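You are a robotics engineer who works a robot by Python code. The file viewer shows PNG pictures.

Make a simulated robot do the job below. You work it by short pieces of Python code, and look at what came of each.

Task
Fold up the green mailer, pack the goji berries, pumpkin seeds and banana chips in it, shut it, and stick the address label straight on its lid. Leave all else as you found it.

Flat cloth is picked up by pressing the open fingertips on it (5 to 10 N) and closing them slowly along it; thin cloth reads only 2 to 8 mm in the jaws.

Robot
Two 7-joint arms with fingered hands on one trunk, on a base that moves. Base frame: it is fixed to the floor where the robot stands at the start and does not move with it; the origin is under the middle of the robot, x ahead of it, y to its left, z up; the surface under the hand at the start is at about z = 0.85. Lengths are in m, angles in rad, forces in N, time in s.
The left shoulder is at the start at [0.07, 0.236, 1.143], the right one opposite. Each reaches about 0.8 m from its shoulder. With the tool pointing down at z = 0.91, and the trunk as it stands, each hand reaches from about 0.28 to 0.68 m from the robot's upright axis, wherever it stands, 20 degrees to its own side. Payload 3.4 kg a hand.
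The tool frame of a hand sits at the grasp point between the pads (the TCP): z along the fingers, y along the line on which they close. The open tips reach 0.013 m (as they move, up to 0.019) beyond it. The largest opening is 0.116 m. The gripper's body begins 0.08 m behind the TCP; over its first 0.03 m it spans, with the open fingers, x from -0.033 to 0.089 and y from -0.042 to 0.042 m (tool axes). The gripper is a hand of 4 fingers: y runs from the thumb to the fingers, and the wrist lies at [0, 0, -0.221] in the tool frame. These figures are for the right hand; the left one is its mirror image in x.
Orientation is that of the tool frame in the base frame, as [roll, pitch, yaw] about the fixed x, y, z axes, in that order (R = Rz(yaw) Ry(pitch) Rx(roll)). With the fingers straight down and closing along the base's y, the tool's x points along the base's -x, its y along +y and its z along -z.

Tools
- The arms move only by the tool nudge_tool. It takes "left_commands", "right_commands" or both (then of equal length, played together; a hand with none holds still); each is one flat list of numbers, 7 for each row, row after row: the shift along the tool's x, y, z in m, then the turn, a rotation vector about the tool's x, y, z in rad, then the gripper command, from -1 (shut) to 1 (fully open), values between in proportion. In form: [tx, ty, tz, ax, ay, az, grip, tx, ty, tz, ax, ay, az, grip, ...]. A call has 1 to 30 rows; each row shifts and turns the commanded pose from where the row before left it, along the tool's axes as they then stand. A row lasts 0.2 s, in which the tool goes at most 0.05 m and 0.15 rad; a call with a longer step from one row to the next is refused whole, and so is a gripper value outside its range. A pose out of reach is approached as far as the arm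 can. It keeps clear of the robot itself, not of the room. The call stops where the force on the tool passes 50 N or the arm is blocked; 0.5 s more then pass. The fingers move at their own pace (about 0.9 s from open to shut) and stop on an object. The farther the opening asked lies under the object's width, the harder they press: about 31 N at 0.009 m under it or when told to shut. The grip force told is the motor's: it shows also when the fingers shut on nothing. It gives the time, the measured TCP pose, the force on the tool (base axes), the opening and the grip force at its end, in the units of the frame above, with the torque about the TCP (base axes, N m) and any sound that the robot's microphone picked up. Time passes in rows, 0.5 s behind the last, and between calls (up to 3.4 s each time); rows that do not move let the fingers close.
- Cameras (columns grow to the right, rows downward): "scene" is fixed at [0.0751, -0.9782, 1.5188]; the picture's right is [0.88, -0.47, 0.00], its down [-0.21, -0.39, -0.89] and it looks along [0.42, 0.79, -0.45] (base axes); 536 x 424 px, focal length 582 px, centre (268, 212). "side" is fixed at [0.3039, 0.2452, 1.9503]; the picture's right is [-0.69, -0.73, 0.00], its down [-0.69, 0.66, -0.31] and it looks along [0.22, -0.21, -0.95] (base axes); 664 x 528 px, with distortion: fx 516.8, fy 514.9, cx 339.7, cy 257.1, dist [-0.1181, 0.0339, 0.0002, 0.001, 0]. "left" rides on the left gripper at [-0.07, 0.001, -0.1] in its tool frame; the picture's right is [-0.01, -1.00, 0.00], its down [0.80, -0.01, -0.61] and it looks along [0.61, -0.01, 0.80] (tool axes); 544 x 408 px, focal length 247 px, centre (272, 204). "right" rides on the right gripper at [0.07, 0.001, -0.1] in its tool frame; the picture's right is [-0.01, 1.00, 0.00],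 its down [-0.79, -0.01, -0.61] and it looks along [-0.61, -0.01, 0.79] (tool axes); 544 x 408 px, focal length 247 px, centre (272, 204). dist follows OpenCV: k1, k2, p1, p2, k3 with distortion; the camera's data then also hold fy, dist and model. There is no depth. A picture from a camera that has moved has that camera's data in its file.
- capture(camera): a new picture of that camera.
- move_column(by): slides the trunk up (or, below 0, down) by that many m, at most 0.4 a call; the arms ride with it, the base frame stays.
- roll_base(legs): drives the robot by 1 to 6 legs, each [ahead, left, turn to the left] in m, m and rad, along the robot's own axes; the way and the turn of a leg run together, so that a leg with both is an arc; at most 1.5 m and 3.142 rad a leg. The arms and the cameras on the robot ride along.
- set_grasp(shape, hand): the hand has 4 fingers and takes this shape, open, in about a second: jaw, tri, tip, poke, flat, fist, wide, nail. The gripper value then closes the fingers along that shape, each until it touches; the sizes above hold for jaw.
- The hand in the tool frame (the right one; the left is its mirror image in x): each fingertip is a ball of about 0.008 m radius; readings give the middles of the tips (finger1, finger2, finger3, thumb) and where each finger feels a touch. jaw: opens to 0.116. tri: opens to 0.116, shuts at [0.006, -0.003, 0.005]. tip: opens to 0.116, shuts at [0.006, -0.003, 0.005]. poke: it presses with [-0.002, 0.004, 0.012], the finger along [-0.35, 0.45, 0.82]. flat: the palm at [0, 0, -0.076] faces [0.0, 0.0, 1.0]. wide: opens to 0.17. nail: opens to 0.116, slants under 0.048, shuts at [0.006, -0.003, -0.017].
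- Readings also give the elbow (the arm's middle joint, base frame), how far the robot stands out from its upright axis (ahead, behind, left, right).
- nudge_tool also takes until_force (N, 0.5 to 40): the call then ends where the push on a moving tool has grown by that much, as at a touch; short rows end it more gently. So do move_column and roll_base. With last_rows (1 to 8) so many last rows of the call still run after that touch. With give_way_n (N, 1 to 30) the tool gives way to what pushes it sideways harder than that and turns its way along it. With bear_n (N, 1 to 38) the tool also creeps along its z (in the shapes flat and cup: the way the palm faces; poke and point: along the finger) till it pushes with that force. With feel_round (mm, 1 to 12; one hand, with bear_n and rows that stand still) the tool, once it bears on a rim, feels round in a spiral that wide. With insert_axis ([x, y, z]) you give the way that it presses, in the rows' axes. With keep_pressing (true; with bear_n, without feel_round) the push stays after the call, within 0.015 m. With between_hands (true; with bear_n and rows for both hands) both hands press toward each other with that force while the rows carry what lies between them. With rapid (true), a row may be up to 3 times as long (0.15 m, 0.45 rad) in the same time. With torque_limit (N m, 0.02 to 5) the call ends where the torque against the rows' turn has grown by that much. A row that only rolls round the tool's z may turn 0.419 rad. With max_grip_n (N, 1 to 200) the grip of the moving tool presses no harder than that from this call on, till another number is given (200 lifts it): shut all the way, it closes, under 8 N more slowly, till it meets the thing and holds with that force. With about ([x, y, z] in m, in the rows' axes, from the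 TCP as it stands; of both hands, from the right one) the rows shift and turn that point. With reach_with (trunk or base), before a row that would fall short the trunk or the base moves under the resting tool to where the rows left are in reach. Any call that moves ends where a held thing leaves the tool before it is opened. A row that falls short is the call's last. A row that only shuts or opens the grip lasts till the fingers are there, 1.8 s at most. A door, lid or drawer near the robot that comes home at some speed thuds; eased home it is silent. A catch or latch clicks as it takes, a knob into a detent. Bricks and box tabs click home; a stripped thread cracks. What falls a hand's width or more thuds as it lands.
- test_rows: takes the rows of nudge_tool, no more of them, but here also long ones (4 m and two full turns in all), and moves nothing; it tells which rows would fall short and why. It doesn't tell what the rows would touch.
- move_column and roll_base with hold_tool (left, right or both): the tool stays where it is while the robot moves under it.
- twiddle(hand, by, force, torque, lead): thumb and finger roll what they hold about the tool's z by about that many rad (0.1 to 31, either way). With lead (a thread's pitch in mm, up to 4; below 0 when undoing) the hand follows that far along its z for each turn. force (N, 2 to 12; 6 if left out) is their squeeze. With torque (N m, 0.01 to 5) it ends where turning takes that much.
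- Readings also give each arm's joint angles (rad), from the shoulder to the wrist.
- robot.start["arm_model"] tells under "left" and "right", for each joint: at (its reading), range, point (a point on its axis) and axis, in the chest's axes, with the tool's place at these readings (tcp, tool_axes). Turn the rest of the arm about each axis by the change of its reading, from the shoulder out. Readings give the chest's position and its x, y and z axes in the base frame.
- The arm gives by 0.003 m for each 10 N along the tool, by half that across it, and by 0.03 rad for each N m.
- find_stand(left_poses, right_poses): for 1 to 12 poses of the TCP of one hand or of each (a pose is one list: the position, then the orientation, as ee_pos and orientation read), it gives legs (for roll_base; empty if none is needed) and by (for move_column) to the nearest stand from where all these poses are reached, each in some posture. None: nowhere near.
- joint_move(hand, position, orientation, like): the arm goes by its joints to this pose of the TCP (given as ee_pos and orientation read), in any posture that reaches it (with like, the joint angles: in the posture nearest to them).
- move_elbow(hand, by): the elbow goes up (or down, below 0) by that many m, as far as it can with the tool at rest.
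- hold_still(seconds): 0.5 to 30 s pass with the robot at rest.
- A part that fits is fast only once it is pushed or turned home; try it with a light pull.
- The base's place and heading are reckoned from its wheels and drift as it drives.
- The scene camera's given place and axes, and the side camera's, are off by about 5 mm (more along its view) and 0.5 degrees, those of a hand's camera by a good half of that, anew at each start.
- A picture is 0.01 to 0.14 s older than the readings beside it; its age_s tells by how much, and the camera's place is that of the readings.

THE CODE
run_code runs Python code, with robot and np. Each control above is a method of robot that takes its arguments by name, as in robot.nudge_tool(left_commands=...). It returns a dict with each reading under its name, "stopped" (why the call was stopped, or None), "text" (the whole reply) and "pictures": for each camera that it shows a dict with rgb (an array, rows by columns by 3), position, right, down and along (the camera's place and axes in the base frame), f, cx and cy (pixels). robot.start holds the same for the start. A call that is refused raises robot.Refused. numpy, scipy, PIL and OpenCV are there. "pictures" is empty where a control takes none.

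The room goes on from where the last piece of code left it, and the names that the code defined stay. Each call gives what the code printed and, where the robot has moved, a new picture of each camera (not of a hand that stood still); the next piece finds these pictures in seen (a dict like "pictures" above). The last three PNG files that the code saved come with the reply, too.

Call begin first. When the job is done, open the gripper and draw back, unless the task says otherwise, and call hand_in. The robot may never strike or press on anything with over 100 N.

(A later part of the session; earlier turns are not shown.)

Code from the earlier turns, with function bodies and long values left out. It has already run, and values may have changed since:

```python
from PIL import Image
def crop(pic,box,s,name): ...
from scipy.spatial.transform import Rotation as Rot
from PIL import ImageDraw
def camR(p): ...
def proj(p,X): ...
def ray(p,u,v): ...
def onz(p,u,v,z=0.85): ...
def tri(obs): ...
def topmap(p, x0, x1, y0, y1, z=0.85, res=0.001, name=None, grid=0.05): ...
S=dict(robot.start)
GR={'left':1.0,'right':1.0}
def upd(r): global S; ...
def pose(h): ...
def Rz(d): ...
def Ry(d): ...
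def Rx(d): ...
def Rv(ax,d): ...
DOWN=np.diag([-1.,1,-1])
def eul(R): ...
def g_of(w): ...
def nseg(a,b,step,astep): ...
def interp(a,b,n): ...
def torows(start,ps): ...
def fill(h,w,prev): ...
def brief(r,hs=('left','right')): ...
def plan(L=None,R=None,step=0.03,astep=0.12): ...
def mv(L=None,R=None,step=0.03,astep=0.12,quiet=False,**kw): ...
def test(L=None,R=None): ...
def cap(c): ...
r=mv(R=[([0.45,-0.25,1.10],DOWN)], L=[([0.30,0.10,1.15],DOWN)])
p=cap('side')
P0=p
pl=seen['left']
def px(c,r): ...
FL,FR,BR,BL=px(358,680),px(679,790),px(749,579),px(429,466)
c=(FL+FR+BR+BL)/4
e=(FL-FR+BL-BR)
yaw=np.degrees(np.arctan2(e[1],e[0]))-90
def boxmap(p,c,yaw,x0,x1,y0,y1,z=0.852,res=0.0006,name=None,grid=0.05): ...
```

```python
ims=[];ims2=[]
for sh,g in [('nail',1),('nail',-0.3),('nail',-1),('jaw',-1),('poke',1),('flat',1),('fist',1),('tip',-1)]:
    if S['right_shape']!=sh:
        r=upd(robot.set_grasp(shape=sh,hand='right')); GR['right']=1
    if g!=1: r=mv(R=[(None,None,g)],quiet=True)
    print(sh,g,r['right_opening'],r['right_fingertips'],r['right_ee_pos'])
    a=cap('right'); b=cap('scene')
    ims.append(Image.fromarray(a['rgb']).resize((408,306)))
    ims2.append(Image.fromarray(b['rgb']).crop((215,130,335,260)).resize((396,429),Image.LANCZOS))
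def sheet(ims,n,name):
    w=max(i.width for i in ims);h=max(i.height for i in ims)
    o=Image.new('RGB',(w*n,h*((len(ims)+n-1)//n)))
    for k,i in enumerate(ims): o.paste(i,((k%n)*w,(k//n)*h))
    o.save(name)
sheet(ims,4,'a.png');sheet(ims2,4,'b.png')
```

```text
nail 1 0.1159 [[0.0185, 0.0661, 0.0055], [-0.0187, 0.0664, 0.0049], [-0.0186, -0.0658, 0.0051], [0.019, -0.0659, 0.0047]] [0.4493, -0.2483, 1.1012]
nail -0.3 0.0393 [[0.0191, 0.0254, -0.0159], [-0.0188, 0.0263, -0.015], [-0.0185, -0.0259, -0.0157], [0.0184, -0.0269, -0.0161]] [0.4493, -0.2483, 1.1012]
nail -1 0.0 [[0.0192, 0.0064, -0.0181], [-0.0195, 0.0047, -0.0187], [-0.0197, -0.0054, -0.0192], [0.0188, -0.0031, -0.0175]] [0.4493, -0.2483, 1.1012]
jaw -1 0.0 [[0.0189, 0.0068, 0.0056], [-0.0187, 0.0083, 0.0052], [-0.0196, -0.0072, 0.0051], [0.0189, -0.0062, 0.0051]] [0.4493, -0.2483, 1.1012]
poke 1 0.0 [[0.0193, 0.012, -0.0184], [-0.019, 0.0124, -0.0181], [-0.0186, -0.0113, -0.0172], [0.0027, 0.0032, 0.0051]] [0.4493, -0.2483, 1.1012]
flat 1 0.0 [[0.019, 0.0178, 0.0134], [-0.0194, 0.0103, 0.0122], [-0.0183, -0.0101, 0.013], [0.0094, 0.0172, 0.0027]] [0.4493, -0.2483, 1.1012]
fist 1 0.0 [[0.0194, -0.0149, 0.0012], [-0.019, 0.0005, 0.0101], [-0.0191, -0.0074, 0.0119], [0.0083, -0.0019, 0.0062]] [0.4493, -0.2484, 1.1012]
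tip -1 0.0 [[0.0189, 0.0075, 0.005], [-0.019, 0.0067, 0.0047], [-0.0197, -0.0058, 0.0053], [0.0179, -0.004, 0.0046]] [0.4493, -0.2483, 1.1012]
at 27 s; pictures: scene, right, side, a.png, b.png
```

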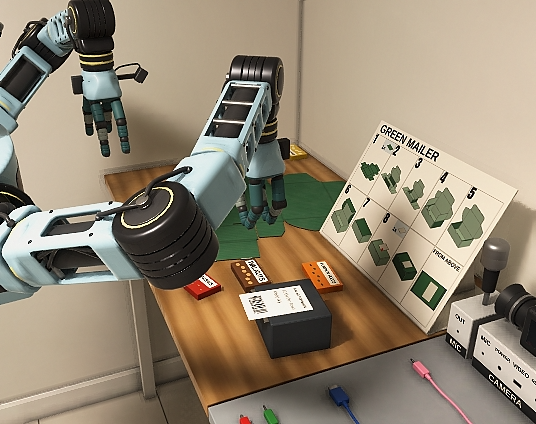

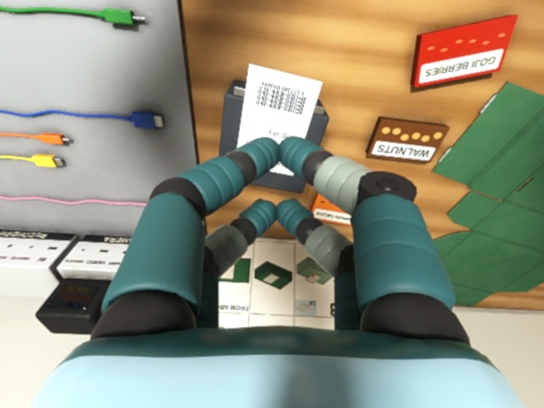

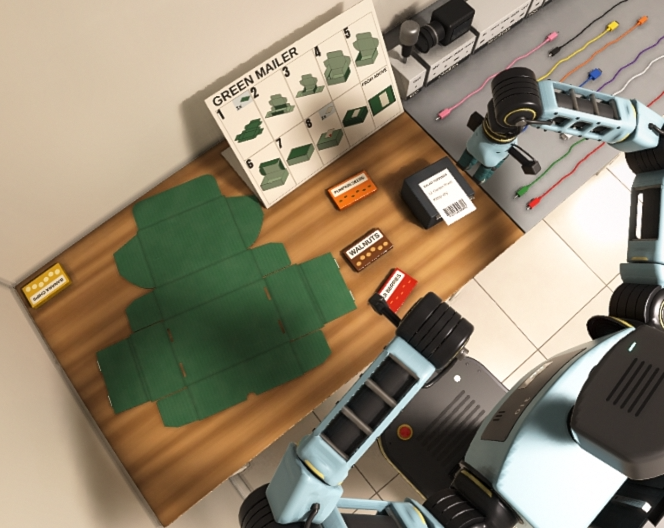

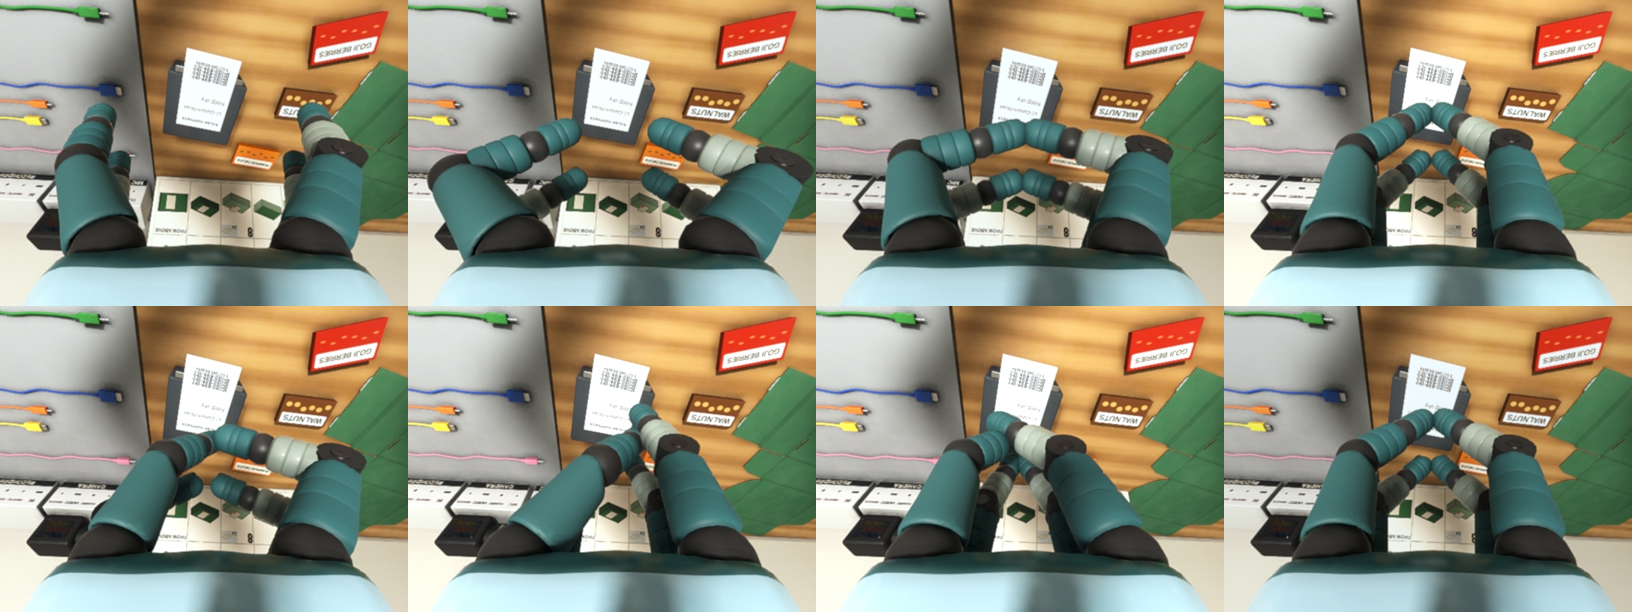

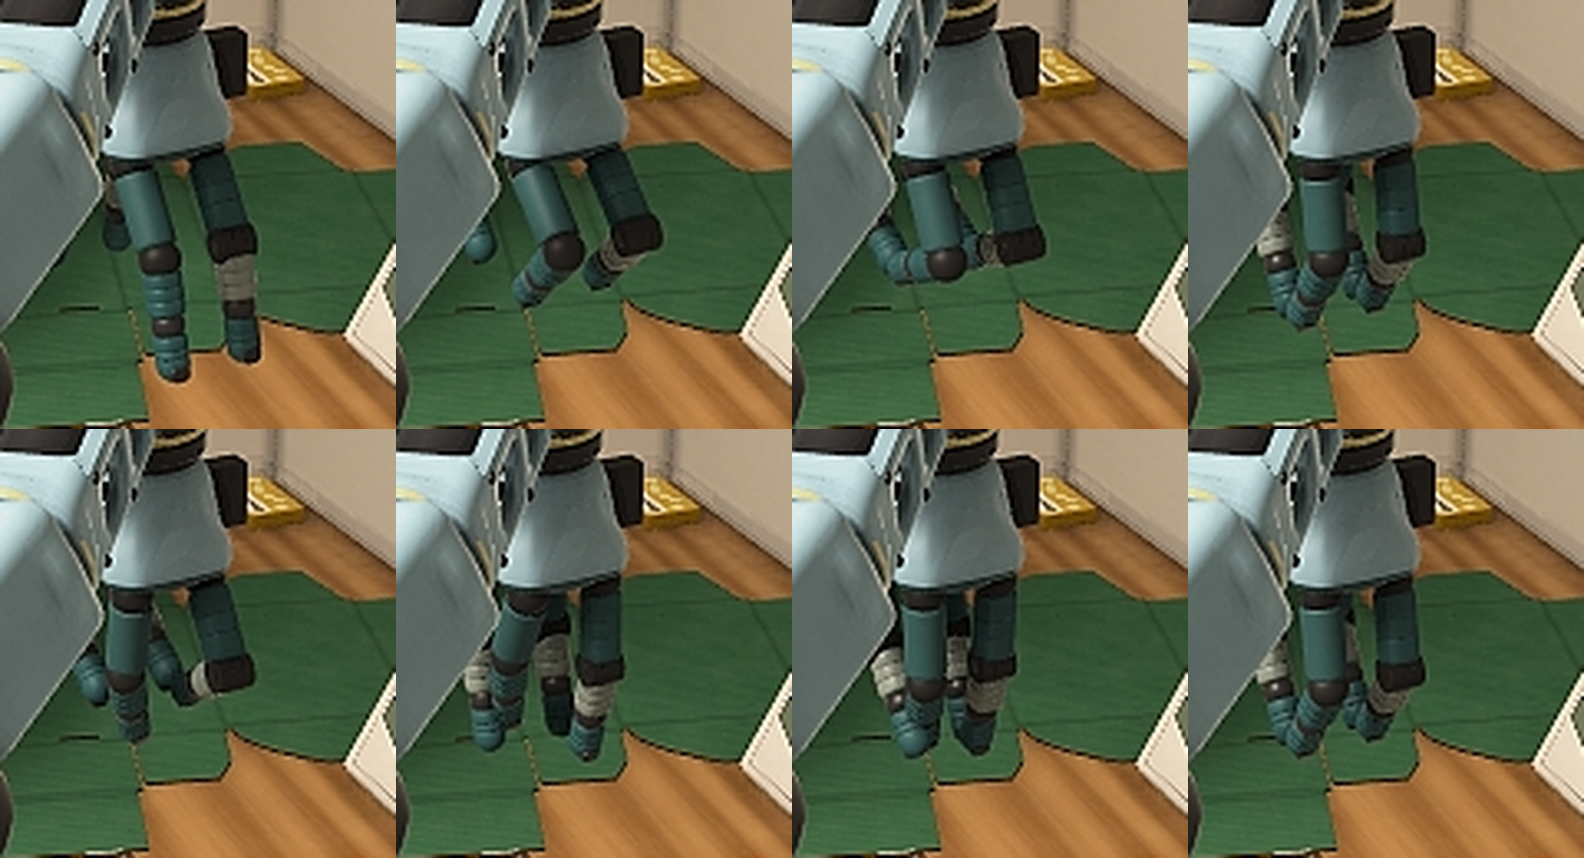

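```python
r=upd(robot.set_grasp(shape='jaw',hand='right')); GR['right']=1
r=upd(robot.roll_base(legs=[[0.07,0.12,0]])); brief(r); print(r['robot x, y, heading'],r['stands out'])
test(L=[([0.68,0.29,1.02],Rz(-19)@DOWN)])
r=mv(L=[([0.68,0.29,1.02],Rz(-19)@DOWN)])
print(r['stands out'], r['chest position'])
```

```text
t=29.8
 l p=[0.37   0.2226 1.1492] o=[ 180.    -0.2 -179.9] F=[0.1, 0.3, 0.8] T=[-0.02, 0.03, 0.02] open=0.1161 gf=0.0 elbow=[0.3205, 0.5109, 1.2791]
 r p=[ 0.5191 -0.1253  1.1018] o=[-180.     0.2 -179.9] F=[0.6, 0.9, -0.4] T=[-0.01, 0.04, -0.03] open=0.1149 gf=0.0 elbow=[0.3073, -0.3228, 1.2176]
[0.0703, 0.1194, 0.002] [0.5, 0.263, 0.454, 0.507]
every row is in reach
left fingertips at the last pose, as now bent (base frame): [[0.717, 0.346, 1.016], [0.681, 0.359, 1.016], [0.638, 0.234, 1.016], [0.674, 0.222, 1.016]]
t=33.5
 l p=[0.6775 0.2948 1.0213] o=[179.9   0.  160.9] F=[0.0, 0.2, 0.1] T=[0.01, 0.01, 0.02] open=0.1161 gf=0.0 elbow=[0.4008, 0.4198, 1.2005]
  left joints allow a turn about the tool's z of: [1.571, -4.363]
[0.703, 0.263, 0.364, 0.509] [0.0715, 0.121, 1.1419]
at 33 s; pictures: scene, right, left, side
```

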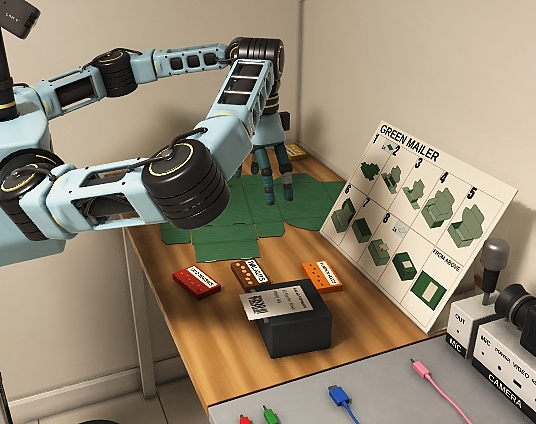

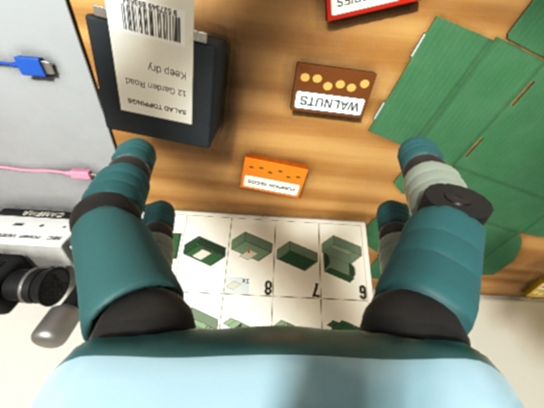

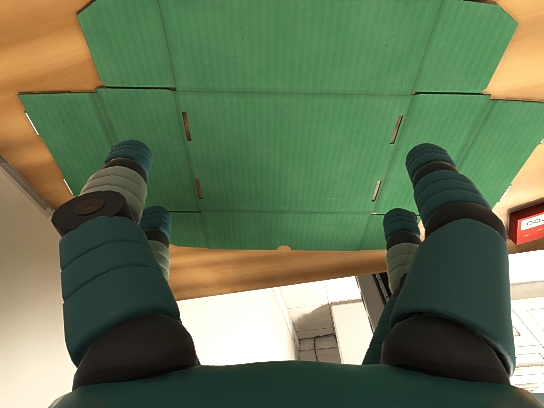

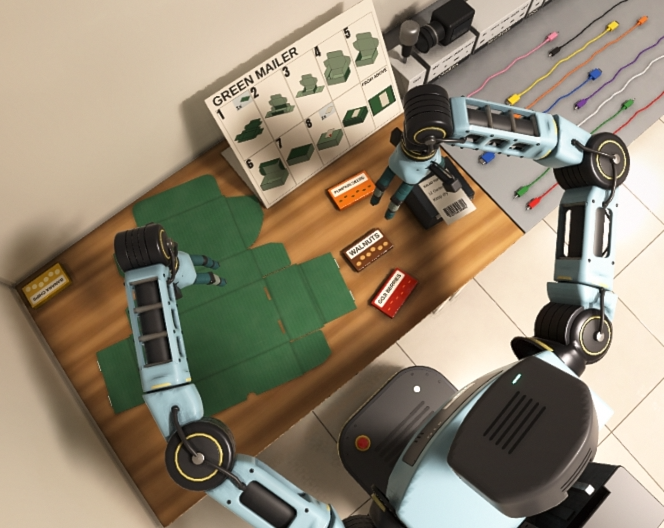

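```python
PL1=seen['left']; PR1=seen['right']
def tips(h):
    p,R=pose(h); return p+np.array(S[h+'_fingertips'])@R.T
def touch(h,d,dist,f=2.0,step=0.004,**kw):
    p,R=pose(h); d=np.array(d,float); d/=np.linalg.norm(d)
    return mv(**{h[0].upper():[(p+d*dist,R)]},step=step,until_force=f,**kw)
r=mv(L=[([0.61,0.29,0.90],Rz(-19)@DOWN)])
PL2=cap('left')
r=touch('left',[0,0,-1],0.05,2.0,step=0.002)
print(tips('left'))
r=upd(robot.hold_still(seconds=0.6)); brief(r,['left'])
r=mv(L=[([0.61,0.29,0.90],None)])
```

```text
t=35.0
 l p=[0.61   0.286  0.8985] o=[-179.9    0.1  160.9] F=[-0.4, 0.3, -0.1] T=[0.02, 0.0, -0.01] open=0.1161 gf=0.2 elbow=[0.3807, 0.488, 1.1529]
  left joints allow a turn about the tool's z of: [1.92, -4.014]
t=39.5 STOP:stopped in row 20 (left hand): the force on the tool changed by as much as was asked; the commanded pose now lies on the row's line, as far along as the tool got
 l p=[0.6111 0.2846 0.8654] o=[-179.9    0.1  160.9] F=[0.4, -0.4, 1.2] T=[0.04, 0.0, 0.04] open=0.1161 gf=0.0 elbow=[0.384, 0.4855, 1.1381]
  left_touch: [[-0.0189, 0.0664, 0.0114], None, None, None]
  left joints allow a turn about the tool's z of: [1.92, -4.014]
  stopped in row 20 (left hand): the force on the tool changed by as much as was asked; the commanded pose now lies on the row's line, as far along as the tool got
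[[0.6501 0.3415 0.8607]
 [0.6146 0.3537 0.8604]
 [0.5724 0.2289 0.861 ]
 [0.6071 0.2164 0.8608]]
t=40.1
 l p=[0.6106 0.2856 0.8649] o=[-179.9    0.1  160.9] F=[0.6, -0.6, 1.0] T=[-0.01, 0.0, 0.0] open=0.1162 gf=0.1 elbow=[0.3821, 0.4858, 1.1358]
  left_mean force: [-0.03, -0.05, 0.97]
  left_touch: [[-0.0192, 0.0649, 0.0123], [0.0198, 0.0656, 0.0121], None, None]
  right_mean force: [0.43, 0.08, -0.18]
t=41.1
 l p=[0.6092 0.2905 0.8991] o=[-179.8    0.1  160.9] F=[0.0, 0.1, 0.7] T=[0.0, 0.01, 0.0] open=0.1162 gf=0.1 elbow=[0.3771, 0.4919, 1.1501]
  left joints allow a turn about the tool's z of: [1.92, -4.014]
at 41 s; pictures: scene, left, side
```

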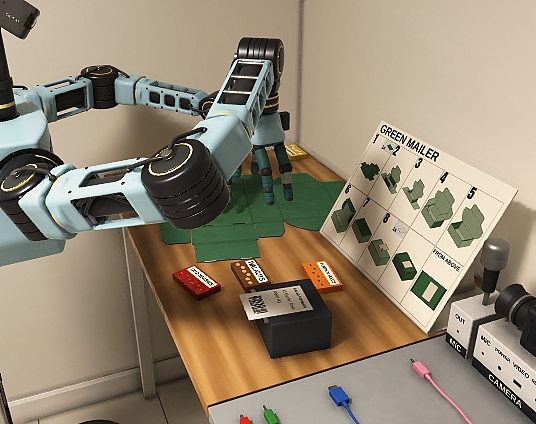

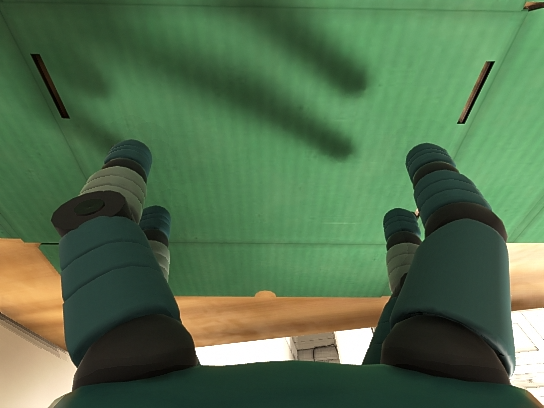

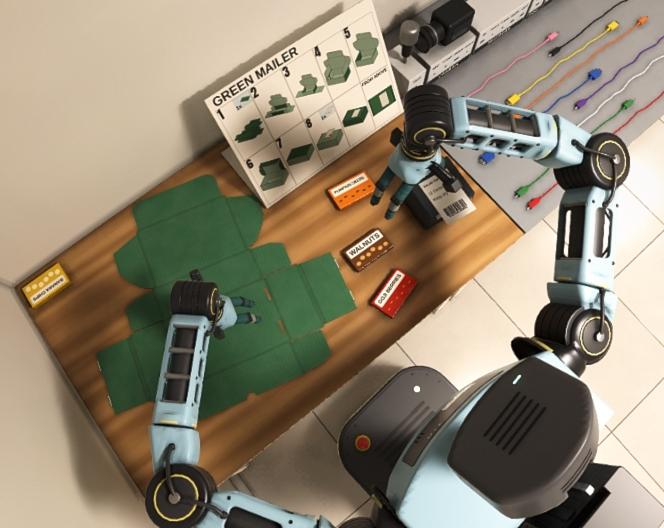

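```python
PL3=seen['left']
ZT=0.850; ZB=0.8515
D=dict(a=0.076,b=0.1205,H=0.077,bw=0.1185,lid=0.149,bl=0.110,strip=0.0075,inner=0.074)
def T(R=np.eye(3),t=(0,0,0)): M=np.eye(4);M[:3,:3]=R;M[:3,3]=t;return M
def ap(M,P): P=np.asarray(P,float); return P@M[:3,:3].T+M[:3,3]
def frames(A):
    g=lambda k:A.get(k,0); a,b,H=D['a'],D['b'],D['H']
    def ch(par,t,yaw,ang): return par@T(Rz(yaw),t)@T(Ry(-ang))
    F={'base':np.eye(4)}
    F['front']=ch(F['base'],(-a,0,0),180,g('front')); F['back']=ch(F['base'],(a,0,0),0,g('back'))
    F['eFL']=ch(F['front'],(0,-D['bw'],0),-90,g('eFL')); F['eFR']=ch(F['front'],(0,D['bw'],0),90,g('eFR'))
    F['eBL']=ch(F['back'],(0,D['bw'],0),90,g('eBL')); F['eBR']=ch(F['back'],(0,-D['bw'],0),-90,g('eBR'))
    F['lid']=ch(F['back'],(H,0,0),0,g('lid')); F['tuck']=ch(F['lid'],(D['lid'],0,0),0,g('tuck'))
    F['wL']=ch(F['lid'],(0,D['bl'],0),90,g('wL')); F['wR']=ch(F['lid'],(0,-D['bl'],0),-90,g('wR'))
    for s,n in ((1,'L'),(-1,'R')):
        F['s'+n]=ch(F['base'],(0,s*b,0),90*s,g('s'+n)); F['t'+n]=ch(F['s'+n],(H,0,0),0,g('i'+n)/2); F['i'+n]=ch(F['t'+n],(D['strip'],0,0),0,g('i'+n)/2)
    return F
def polys():
    a,b,H,bw,bl=D['a'],D['b'],D['H'],D['bw'],D['bl']
    rect=lambda l,w:[(0,-w),(l,-w),(l,w),(0,w)]
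    ear=lambda s:[(0,s*0.004),(0.071,s*0.004),(0.071,s*0.059),(0.045,s*0.073),(0,s*0.075)]
    wing=lambda s:[(0,s*0.002),(0.03,s*0.017),(0.055,s*0.042),(0.067,s*0.066),(0.067,s*0.118),(0,s*0.143)]
    Pq={'base':[(-a,-b),(a,-b),(a,b),(-a,b)],'front':[(0,-bw),(H,-bw),(H,-0.01),(H-0.01,0),(H,0.01),(H,bw),(0,bw)],'back':rect(H,bw),'lid':rect(D['lid'],bl),
      'tuck':[(0,-.104),(.055,-.104),(.071,-.088),(.071,.088),(.055,.104),(0,.104)],'eFL':ear(1),'eFR':ear(-1),'eBL':ear(-1),'eBR':ear(1),'wL':wing(-1),'wR':wing(1)}
    for n in 'LR': Pq['s'+n]=rect(H,a+.001); Pq['t'+n]=rect(D['strip'],0.072); Pq['i'+n]=rect(D['inner'],0.072)
    out=[(k,np.c_[np.array(v),np.zeros(len(v))]) for k,v in Pq.items()]
    for sx in (1,-1):
        for sy in (1,-1): out.append(('base',np.array([(sx*.024,sy*.1115,0),(sx*.056,sy*.1115,0),(sx*.056,sy*.117,0),(sx*.024,sy*.117,0)])))
    return out
BOX=[0.6099,0.2924,-19.18]; ANG={}
def BM(B=None): B=BOX if B is None else B; return T(Rz(B[2]),(B[0],B[1],ZB))
def bp(x,y,z=0): return ap(BM(),[x,y,z])
def tobox(p): return ap(np.linalg.inv(BM()),p)
def overlay(p,name=None,s=2,box=None,A=None,B=None,pts=(),only=None,wire=True):
    A=ANG if A is None else A
    im=Image.fromarray(p['rgb']); box=box or (0,0,im.width,im.height)
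    im=im.crop(box); im=im.resize((int(im.width*s),int(im.height*s)),Image.LANCZOS); d=ImageDraw.Draw(im); F=frames(A)
    f=lambda X:(proj(p,X)-box[:2])*s
    if wire:
      for k,q in polys():
        if only and k not in only: continue
        W=ap(BM(B)@F[k],q)
        for i in range(len(W)):
            L=np.linspace(W[i],W[(i+1)%len(W)],12); L=L[(L-p['position'])@p['along']>0.02]
            if len(L)>1: d.line([tuple(u) for u in f(L)],fill=(255,60,255),width=1)
    for X in pts:
        u=f(np.array(X)); d.ellipse([u[0]-3,u[1]-3,u[0]+3,u[1]+3],outline=(255,255,0))
    if name: im.save(name)
    return im
overlay(PL1,'a.png',2.5); overlay(PL3,'b.png',2.5,pts=tips('left')); overlay(PR1,'c.png',2.5,pts=tips('right'))
```

```text
at 41 s; pictures: a.png, b.png, c.png
```

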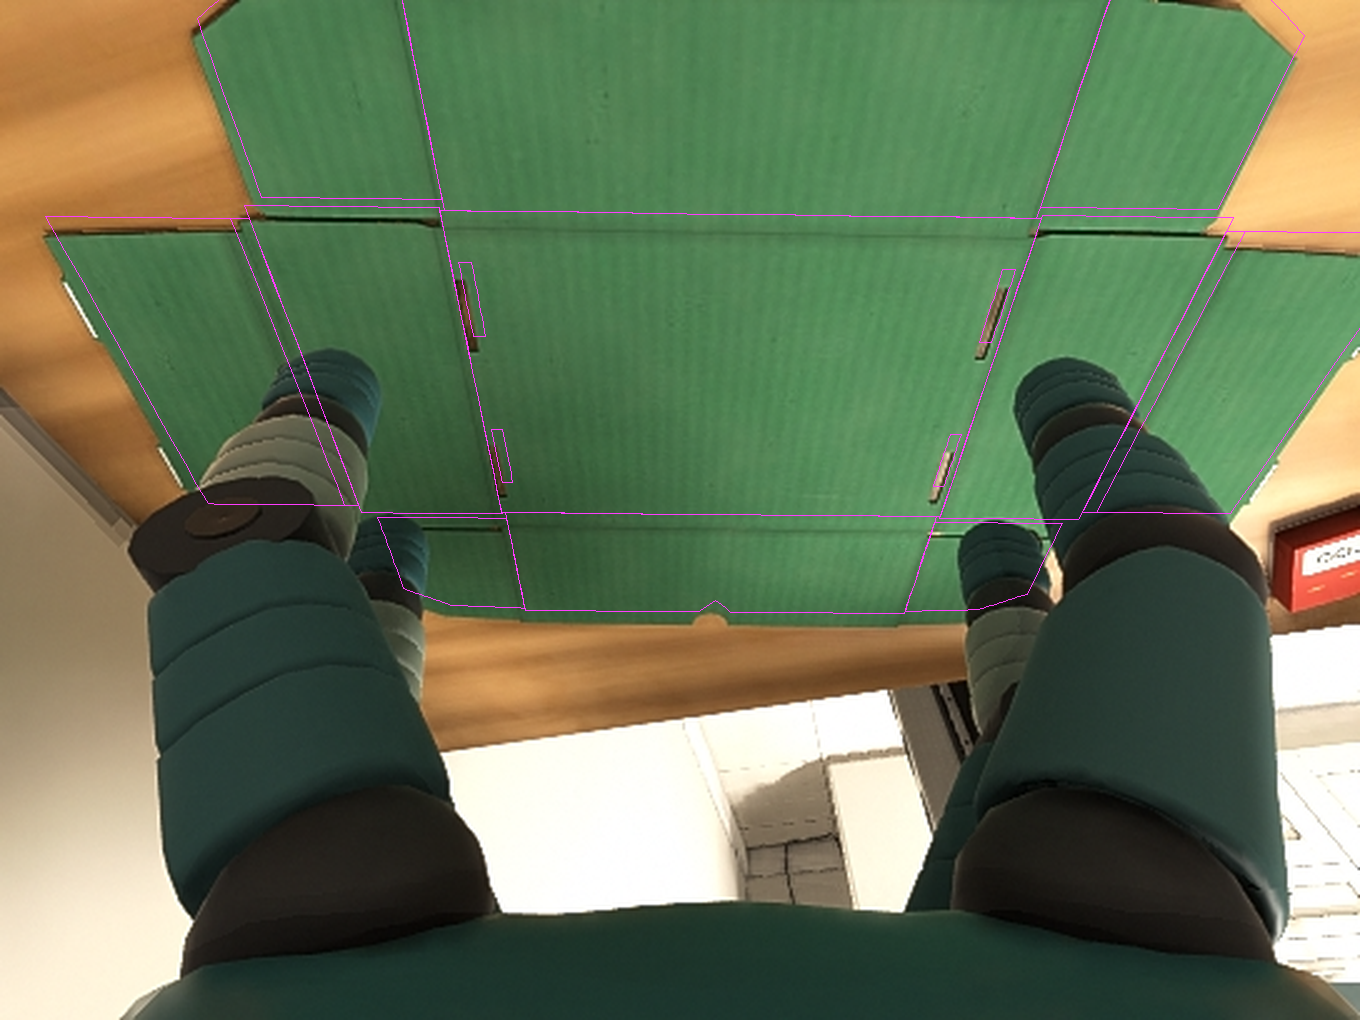

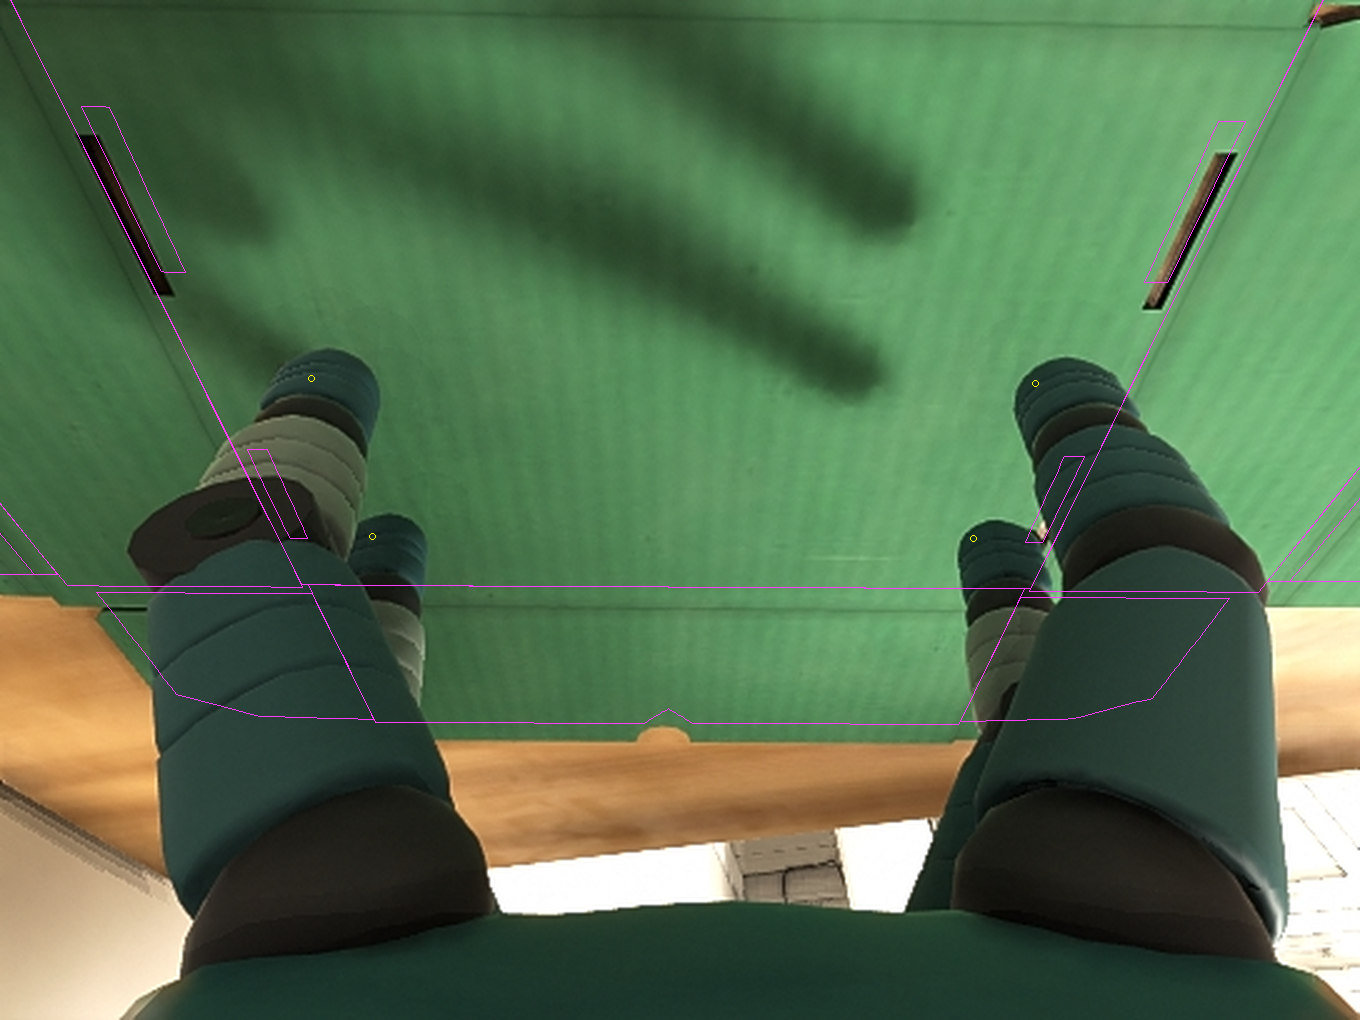

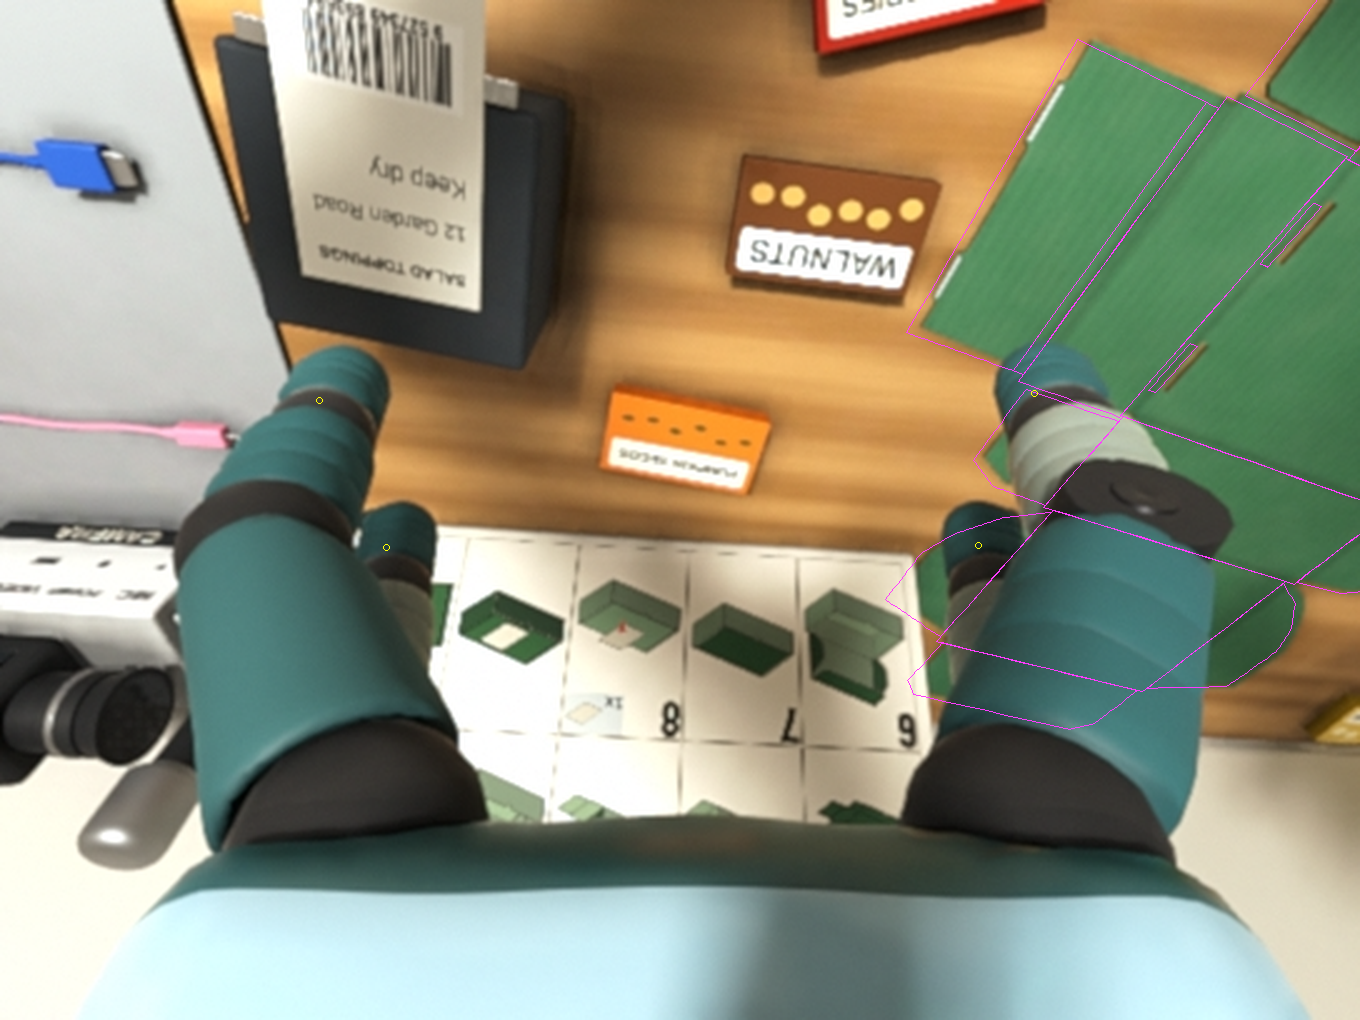

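```python
CMD={h:pose(h) for h in ('left','right')}
CMD['left']=(np.array([0.61,0.29,0.90]),Rz(-19)@DOWN)
def plan(L=None,R=None,step=0.03,astep=0.12):
    W={h:w for h,w in (('left',L),('right',R)) if w is not None}
    st={h:(*CMD[h],GR[h]) for h in W}; cur=dict(st); ps={h:[] for h in W}
    n=max(len(w) for w in W.values())
    for i in range(n):
        nx={h:(fill(h,W[h][i],cur[h]) if i<len(W[h]) else cur[h]) for h in W}
        k=max(nseg(cur[h],nx[h],step,astep) for h in W)
        for h in W: ps[h]+=interp(cur[h],nx[h],k)
        cur=nx
    return st,ps
def sync(hs=('left','right')):
    for h in hs: CMD[h]=pose(h)
def mv(L=None,R=None,step=0.03,astep=0.12,quiet=False,**kw):
    st,ps=plan(L,R,step,astep); n=len(next(iter(ps.values())))
    for i in range(0,n,30):
        args={h+'_commands':torows(st[h] if i==0 else ps[h][i-1],ps[h][i:i+30]) for h in ps}
        r=upd(robot.nudge_tool(**args,**kw))
        for h in ps:
            e=ps[h][min(i+29,n-1)]; GR[h]=e[2]; CMD[h]=e[:2]
        if r.get('stopped'): break
    for h in ps:
        p,Rm=pose(h); err=np.linalg.norm(p-CMD[h][0]); ae=np.degrees(Rot.from_matrix(Rm.T@CMD[h][1]).magnitude())
        if r.get('stopped') or 'bear_n' in kw or 'give_way_n' in kw: sync([h])
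        elif err>0.008 or ae>3: print('!! %s off by %.4f m %.1f deg'%(h,err,ae), p-CMD[h][0]); sync([h]); quiet=False
    if not quiet or r.get('stopped'): brief(r,list(ps))
    return r
def brief(r,hs=('left','right')):
    out='t=%.1f'%r['time']
    if r.get('stopped'): out+=' STOP:'+str(r['stopped'])[:150]
    for h in hs:
        if h+'_ee_pos' in r: out+='\n %s p=%s box=%s o=%s F=%s T=%s open=%.4f gf=%s elbow=%s'%(h[0],np.array(r[h+'_ee_pos']),tobox(r[h+'_ee_pos']),np.round(np.degrees(r[h+'_orientation']),1),r[h+'_wrist_force'],r[h+'_torque'],r[h+'_opening'],r[h+'_gripper_force'],np.round(r[h+'_elbow'],2))
    std=set(robot.start.keys())
    for k,v in r.items():
        if k not in std and 'joints allow' not in k and not k.startswith('stopped in'): out+='\n  %s: %s'%(k,str(v) if str(v) not in k else '')
    print(out)
def touch(h,d,dist,f=2.0,step=0.004,**kw):
    p,R=CMD[h]; d=np.array(d,float); d/=np.linalg.norm(d)
    return mv(**{h[0].upper():[(p+d*dist,R)]},step=step,until_force=f,**kw)
def still(t=0.6,hs=('left','right'),quiet=False):
    r=upd(robot.hold_still(seconds=t))
    if not quiet: brief(r,hs)
    return r
def shape(h,s):
    r=upd(robot.set_grasp(shape=s,hand=h)); GR[h]=1.0; return r
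VL=[PL1,PL3]; PO={}
for pos,yw in [([0.62,0.29,0.98],-19),([0.62,0.22,0.98],-80),([0.62,0.30,1.0],10),([0.60,0.34,0.98],70),([0.55,0.30,0.98],160),([0.56,0.30,0.92],160)]:
    r=mv(L=[(pos,Rz(yw)@DOWN)],quiet=True); r=still(1.0,quiet=True); print(np.array(r['left_ee_pos'])-pos,r['stands out'],r['left_elbow'])
    VL.append(cap('left'))
sheet([Image.fromarray(v['rgb']) for v in VL[2:]],3,'a.png')
```

```text
[0.0006 0.0001 0.0002] [0.646, 0.263, 0.428, 0.508] [0.3783, 0.4808, 1.1797]
[ 0.0001 -0.0002 -0.0004] [0.631, 0.263, 0.376, 0.509] [0.4003, 0.4339, 1.1785]
[-0.0003 -0.0002 -0.0008] [0.647, 0.263, 0.432, 0.509] [0.3767, 0.488, 1.1909]
[-0.0016 -0.001  -0.001 ] [0.611, 0.263, 0.47, 0.508] [0.3508, 0.5232, 1.1861]
[-0.0013 -0.0005  0.0001] [0.532, 0.263, 0.478, 0.508] [0.3463, 0.5295, 1.2034]
[ 0.0004  0.0002 -0.0005] [0.543, 0.263, 0.474, 0.508] [0.351, 0.5266, 1.1804]
at 61 s; pictures: scene, left, side, a.png
```

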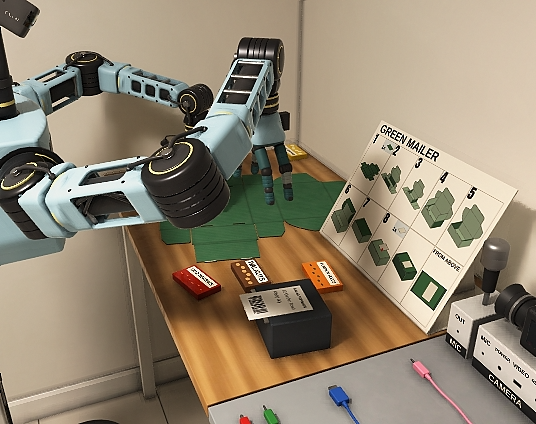

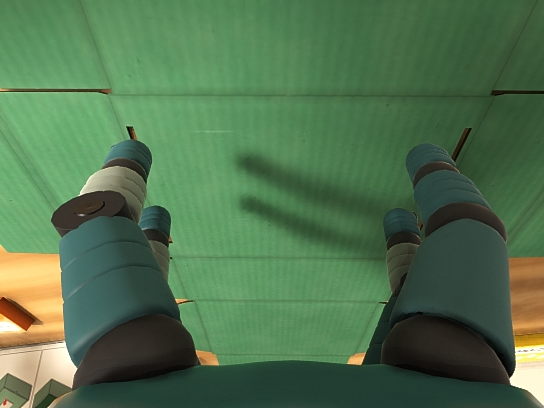

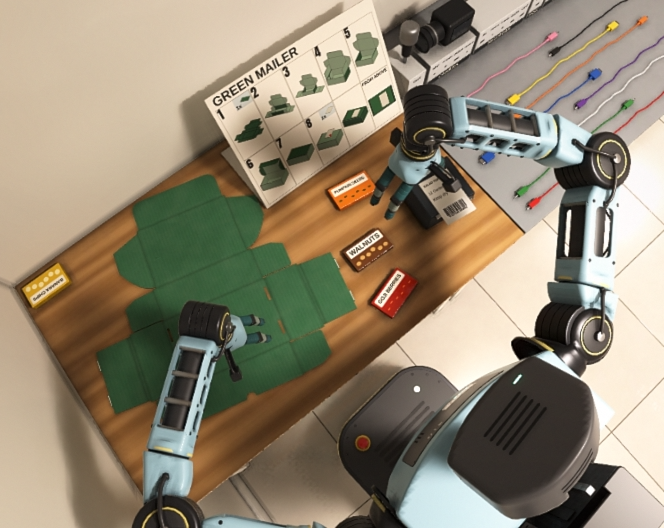

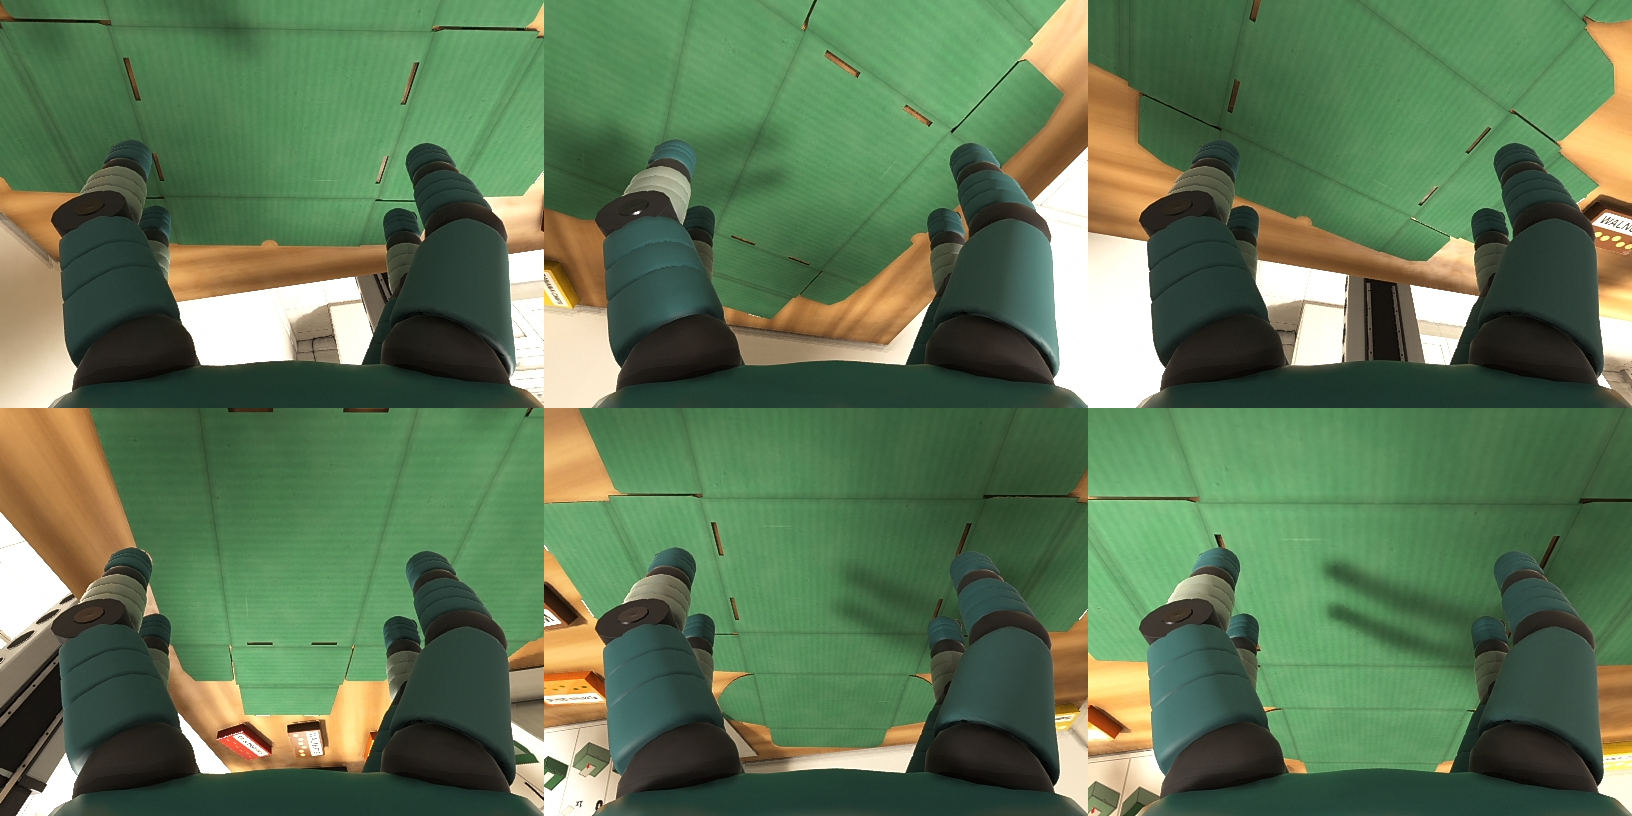

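```python
r=mv(L=[([0.62,0.32,1.0],None),([0.76,0.44,1.04],Rz(90)@DOWN)]); print(r['stands out'])
VR=[PR1]
for pos,yw in [([0.55,0.20,0.98],-19),([0.54,0.24,0.94],-19),([0.60,0.19,0.98],60),([0.63,0.17,0.98],110),([0.62,0.15,0.98],160)]:
    r=mv(R=[(pos,Rz(yw)@DOWN)],quiet=True); r=still(1.0,quiet=True); print(np.array(r['right_ee_pos'])-pos,r['stands out'],r['right_elbow'],r['right_joint angles'])
    VR.append(cap('right'))
sheet([Image.fromarray(v['rgb']) for v in VR],3,'a.png')
```

```text
!! left off by 0.0661 m 24.9 deg [-0.0485 -0.0421 -0.0157]
t=63.8
 l p=[0.7115 0.3979 1.0243] box=[0.0613 0.133  0.1728] o=[179.8  -0.2 -65.1] F=[-0.1, -0.5, 0.7] T=[0.02, 0.01, -0.02] open=0.1162 gf=0.0 elbow=[0.41 0.37 1.19]
  left hand out of reach, approached as far as the arm can: row 12 (row 12: the arm is stretched; short by 0.016 m and 0.105 rad)
[0.723, 0.263, 0.368, 0.509]
[0.0014 0.0018 0.0017] [0.723, 0.263, 0.369, 0.293] [0.3936, -0.0616, 1.2367] [1.953, -0.099, -1.902, 1.122, -1.065, 1.424, 3.023]
[-0.0005 -0.0012  0.001 ] [0.723, 0.263, 0.369, 0.299] [0.3874, -0.0226, 1.221] [1.927, -0.251, -2.011, 1.023, -0.986, 1.333, 3.025]
[ 0.002  -0.0009  0.0001] [0.723, 0.263, 0.369, 0.296] [0.3931, -0.038, 1.2057] [1.854, -0.183, -1.878, 0.799, -1.126, 1.522, 1.456]
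[ 0.0016  0.     -0.0002] [0.723, 0.263, 0.369, 0.298] [0.3937, -0.0293, 1.1925] [1.791, -0.218, -1.831, 0.607, -1.203, 1.578, 0.447]
[ 0.0018  0.0006 -0.0002] [0.723, 0.263, 0.368, 0.291] [0.4045, -0.0687, 1.1962] [1.799, -0.072, -1.775, 0.836, -1.258, 1.564, -0.333]
at 82 s; pictures: scene, right, left, side, a.png
```

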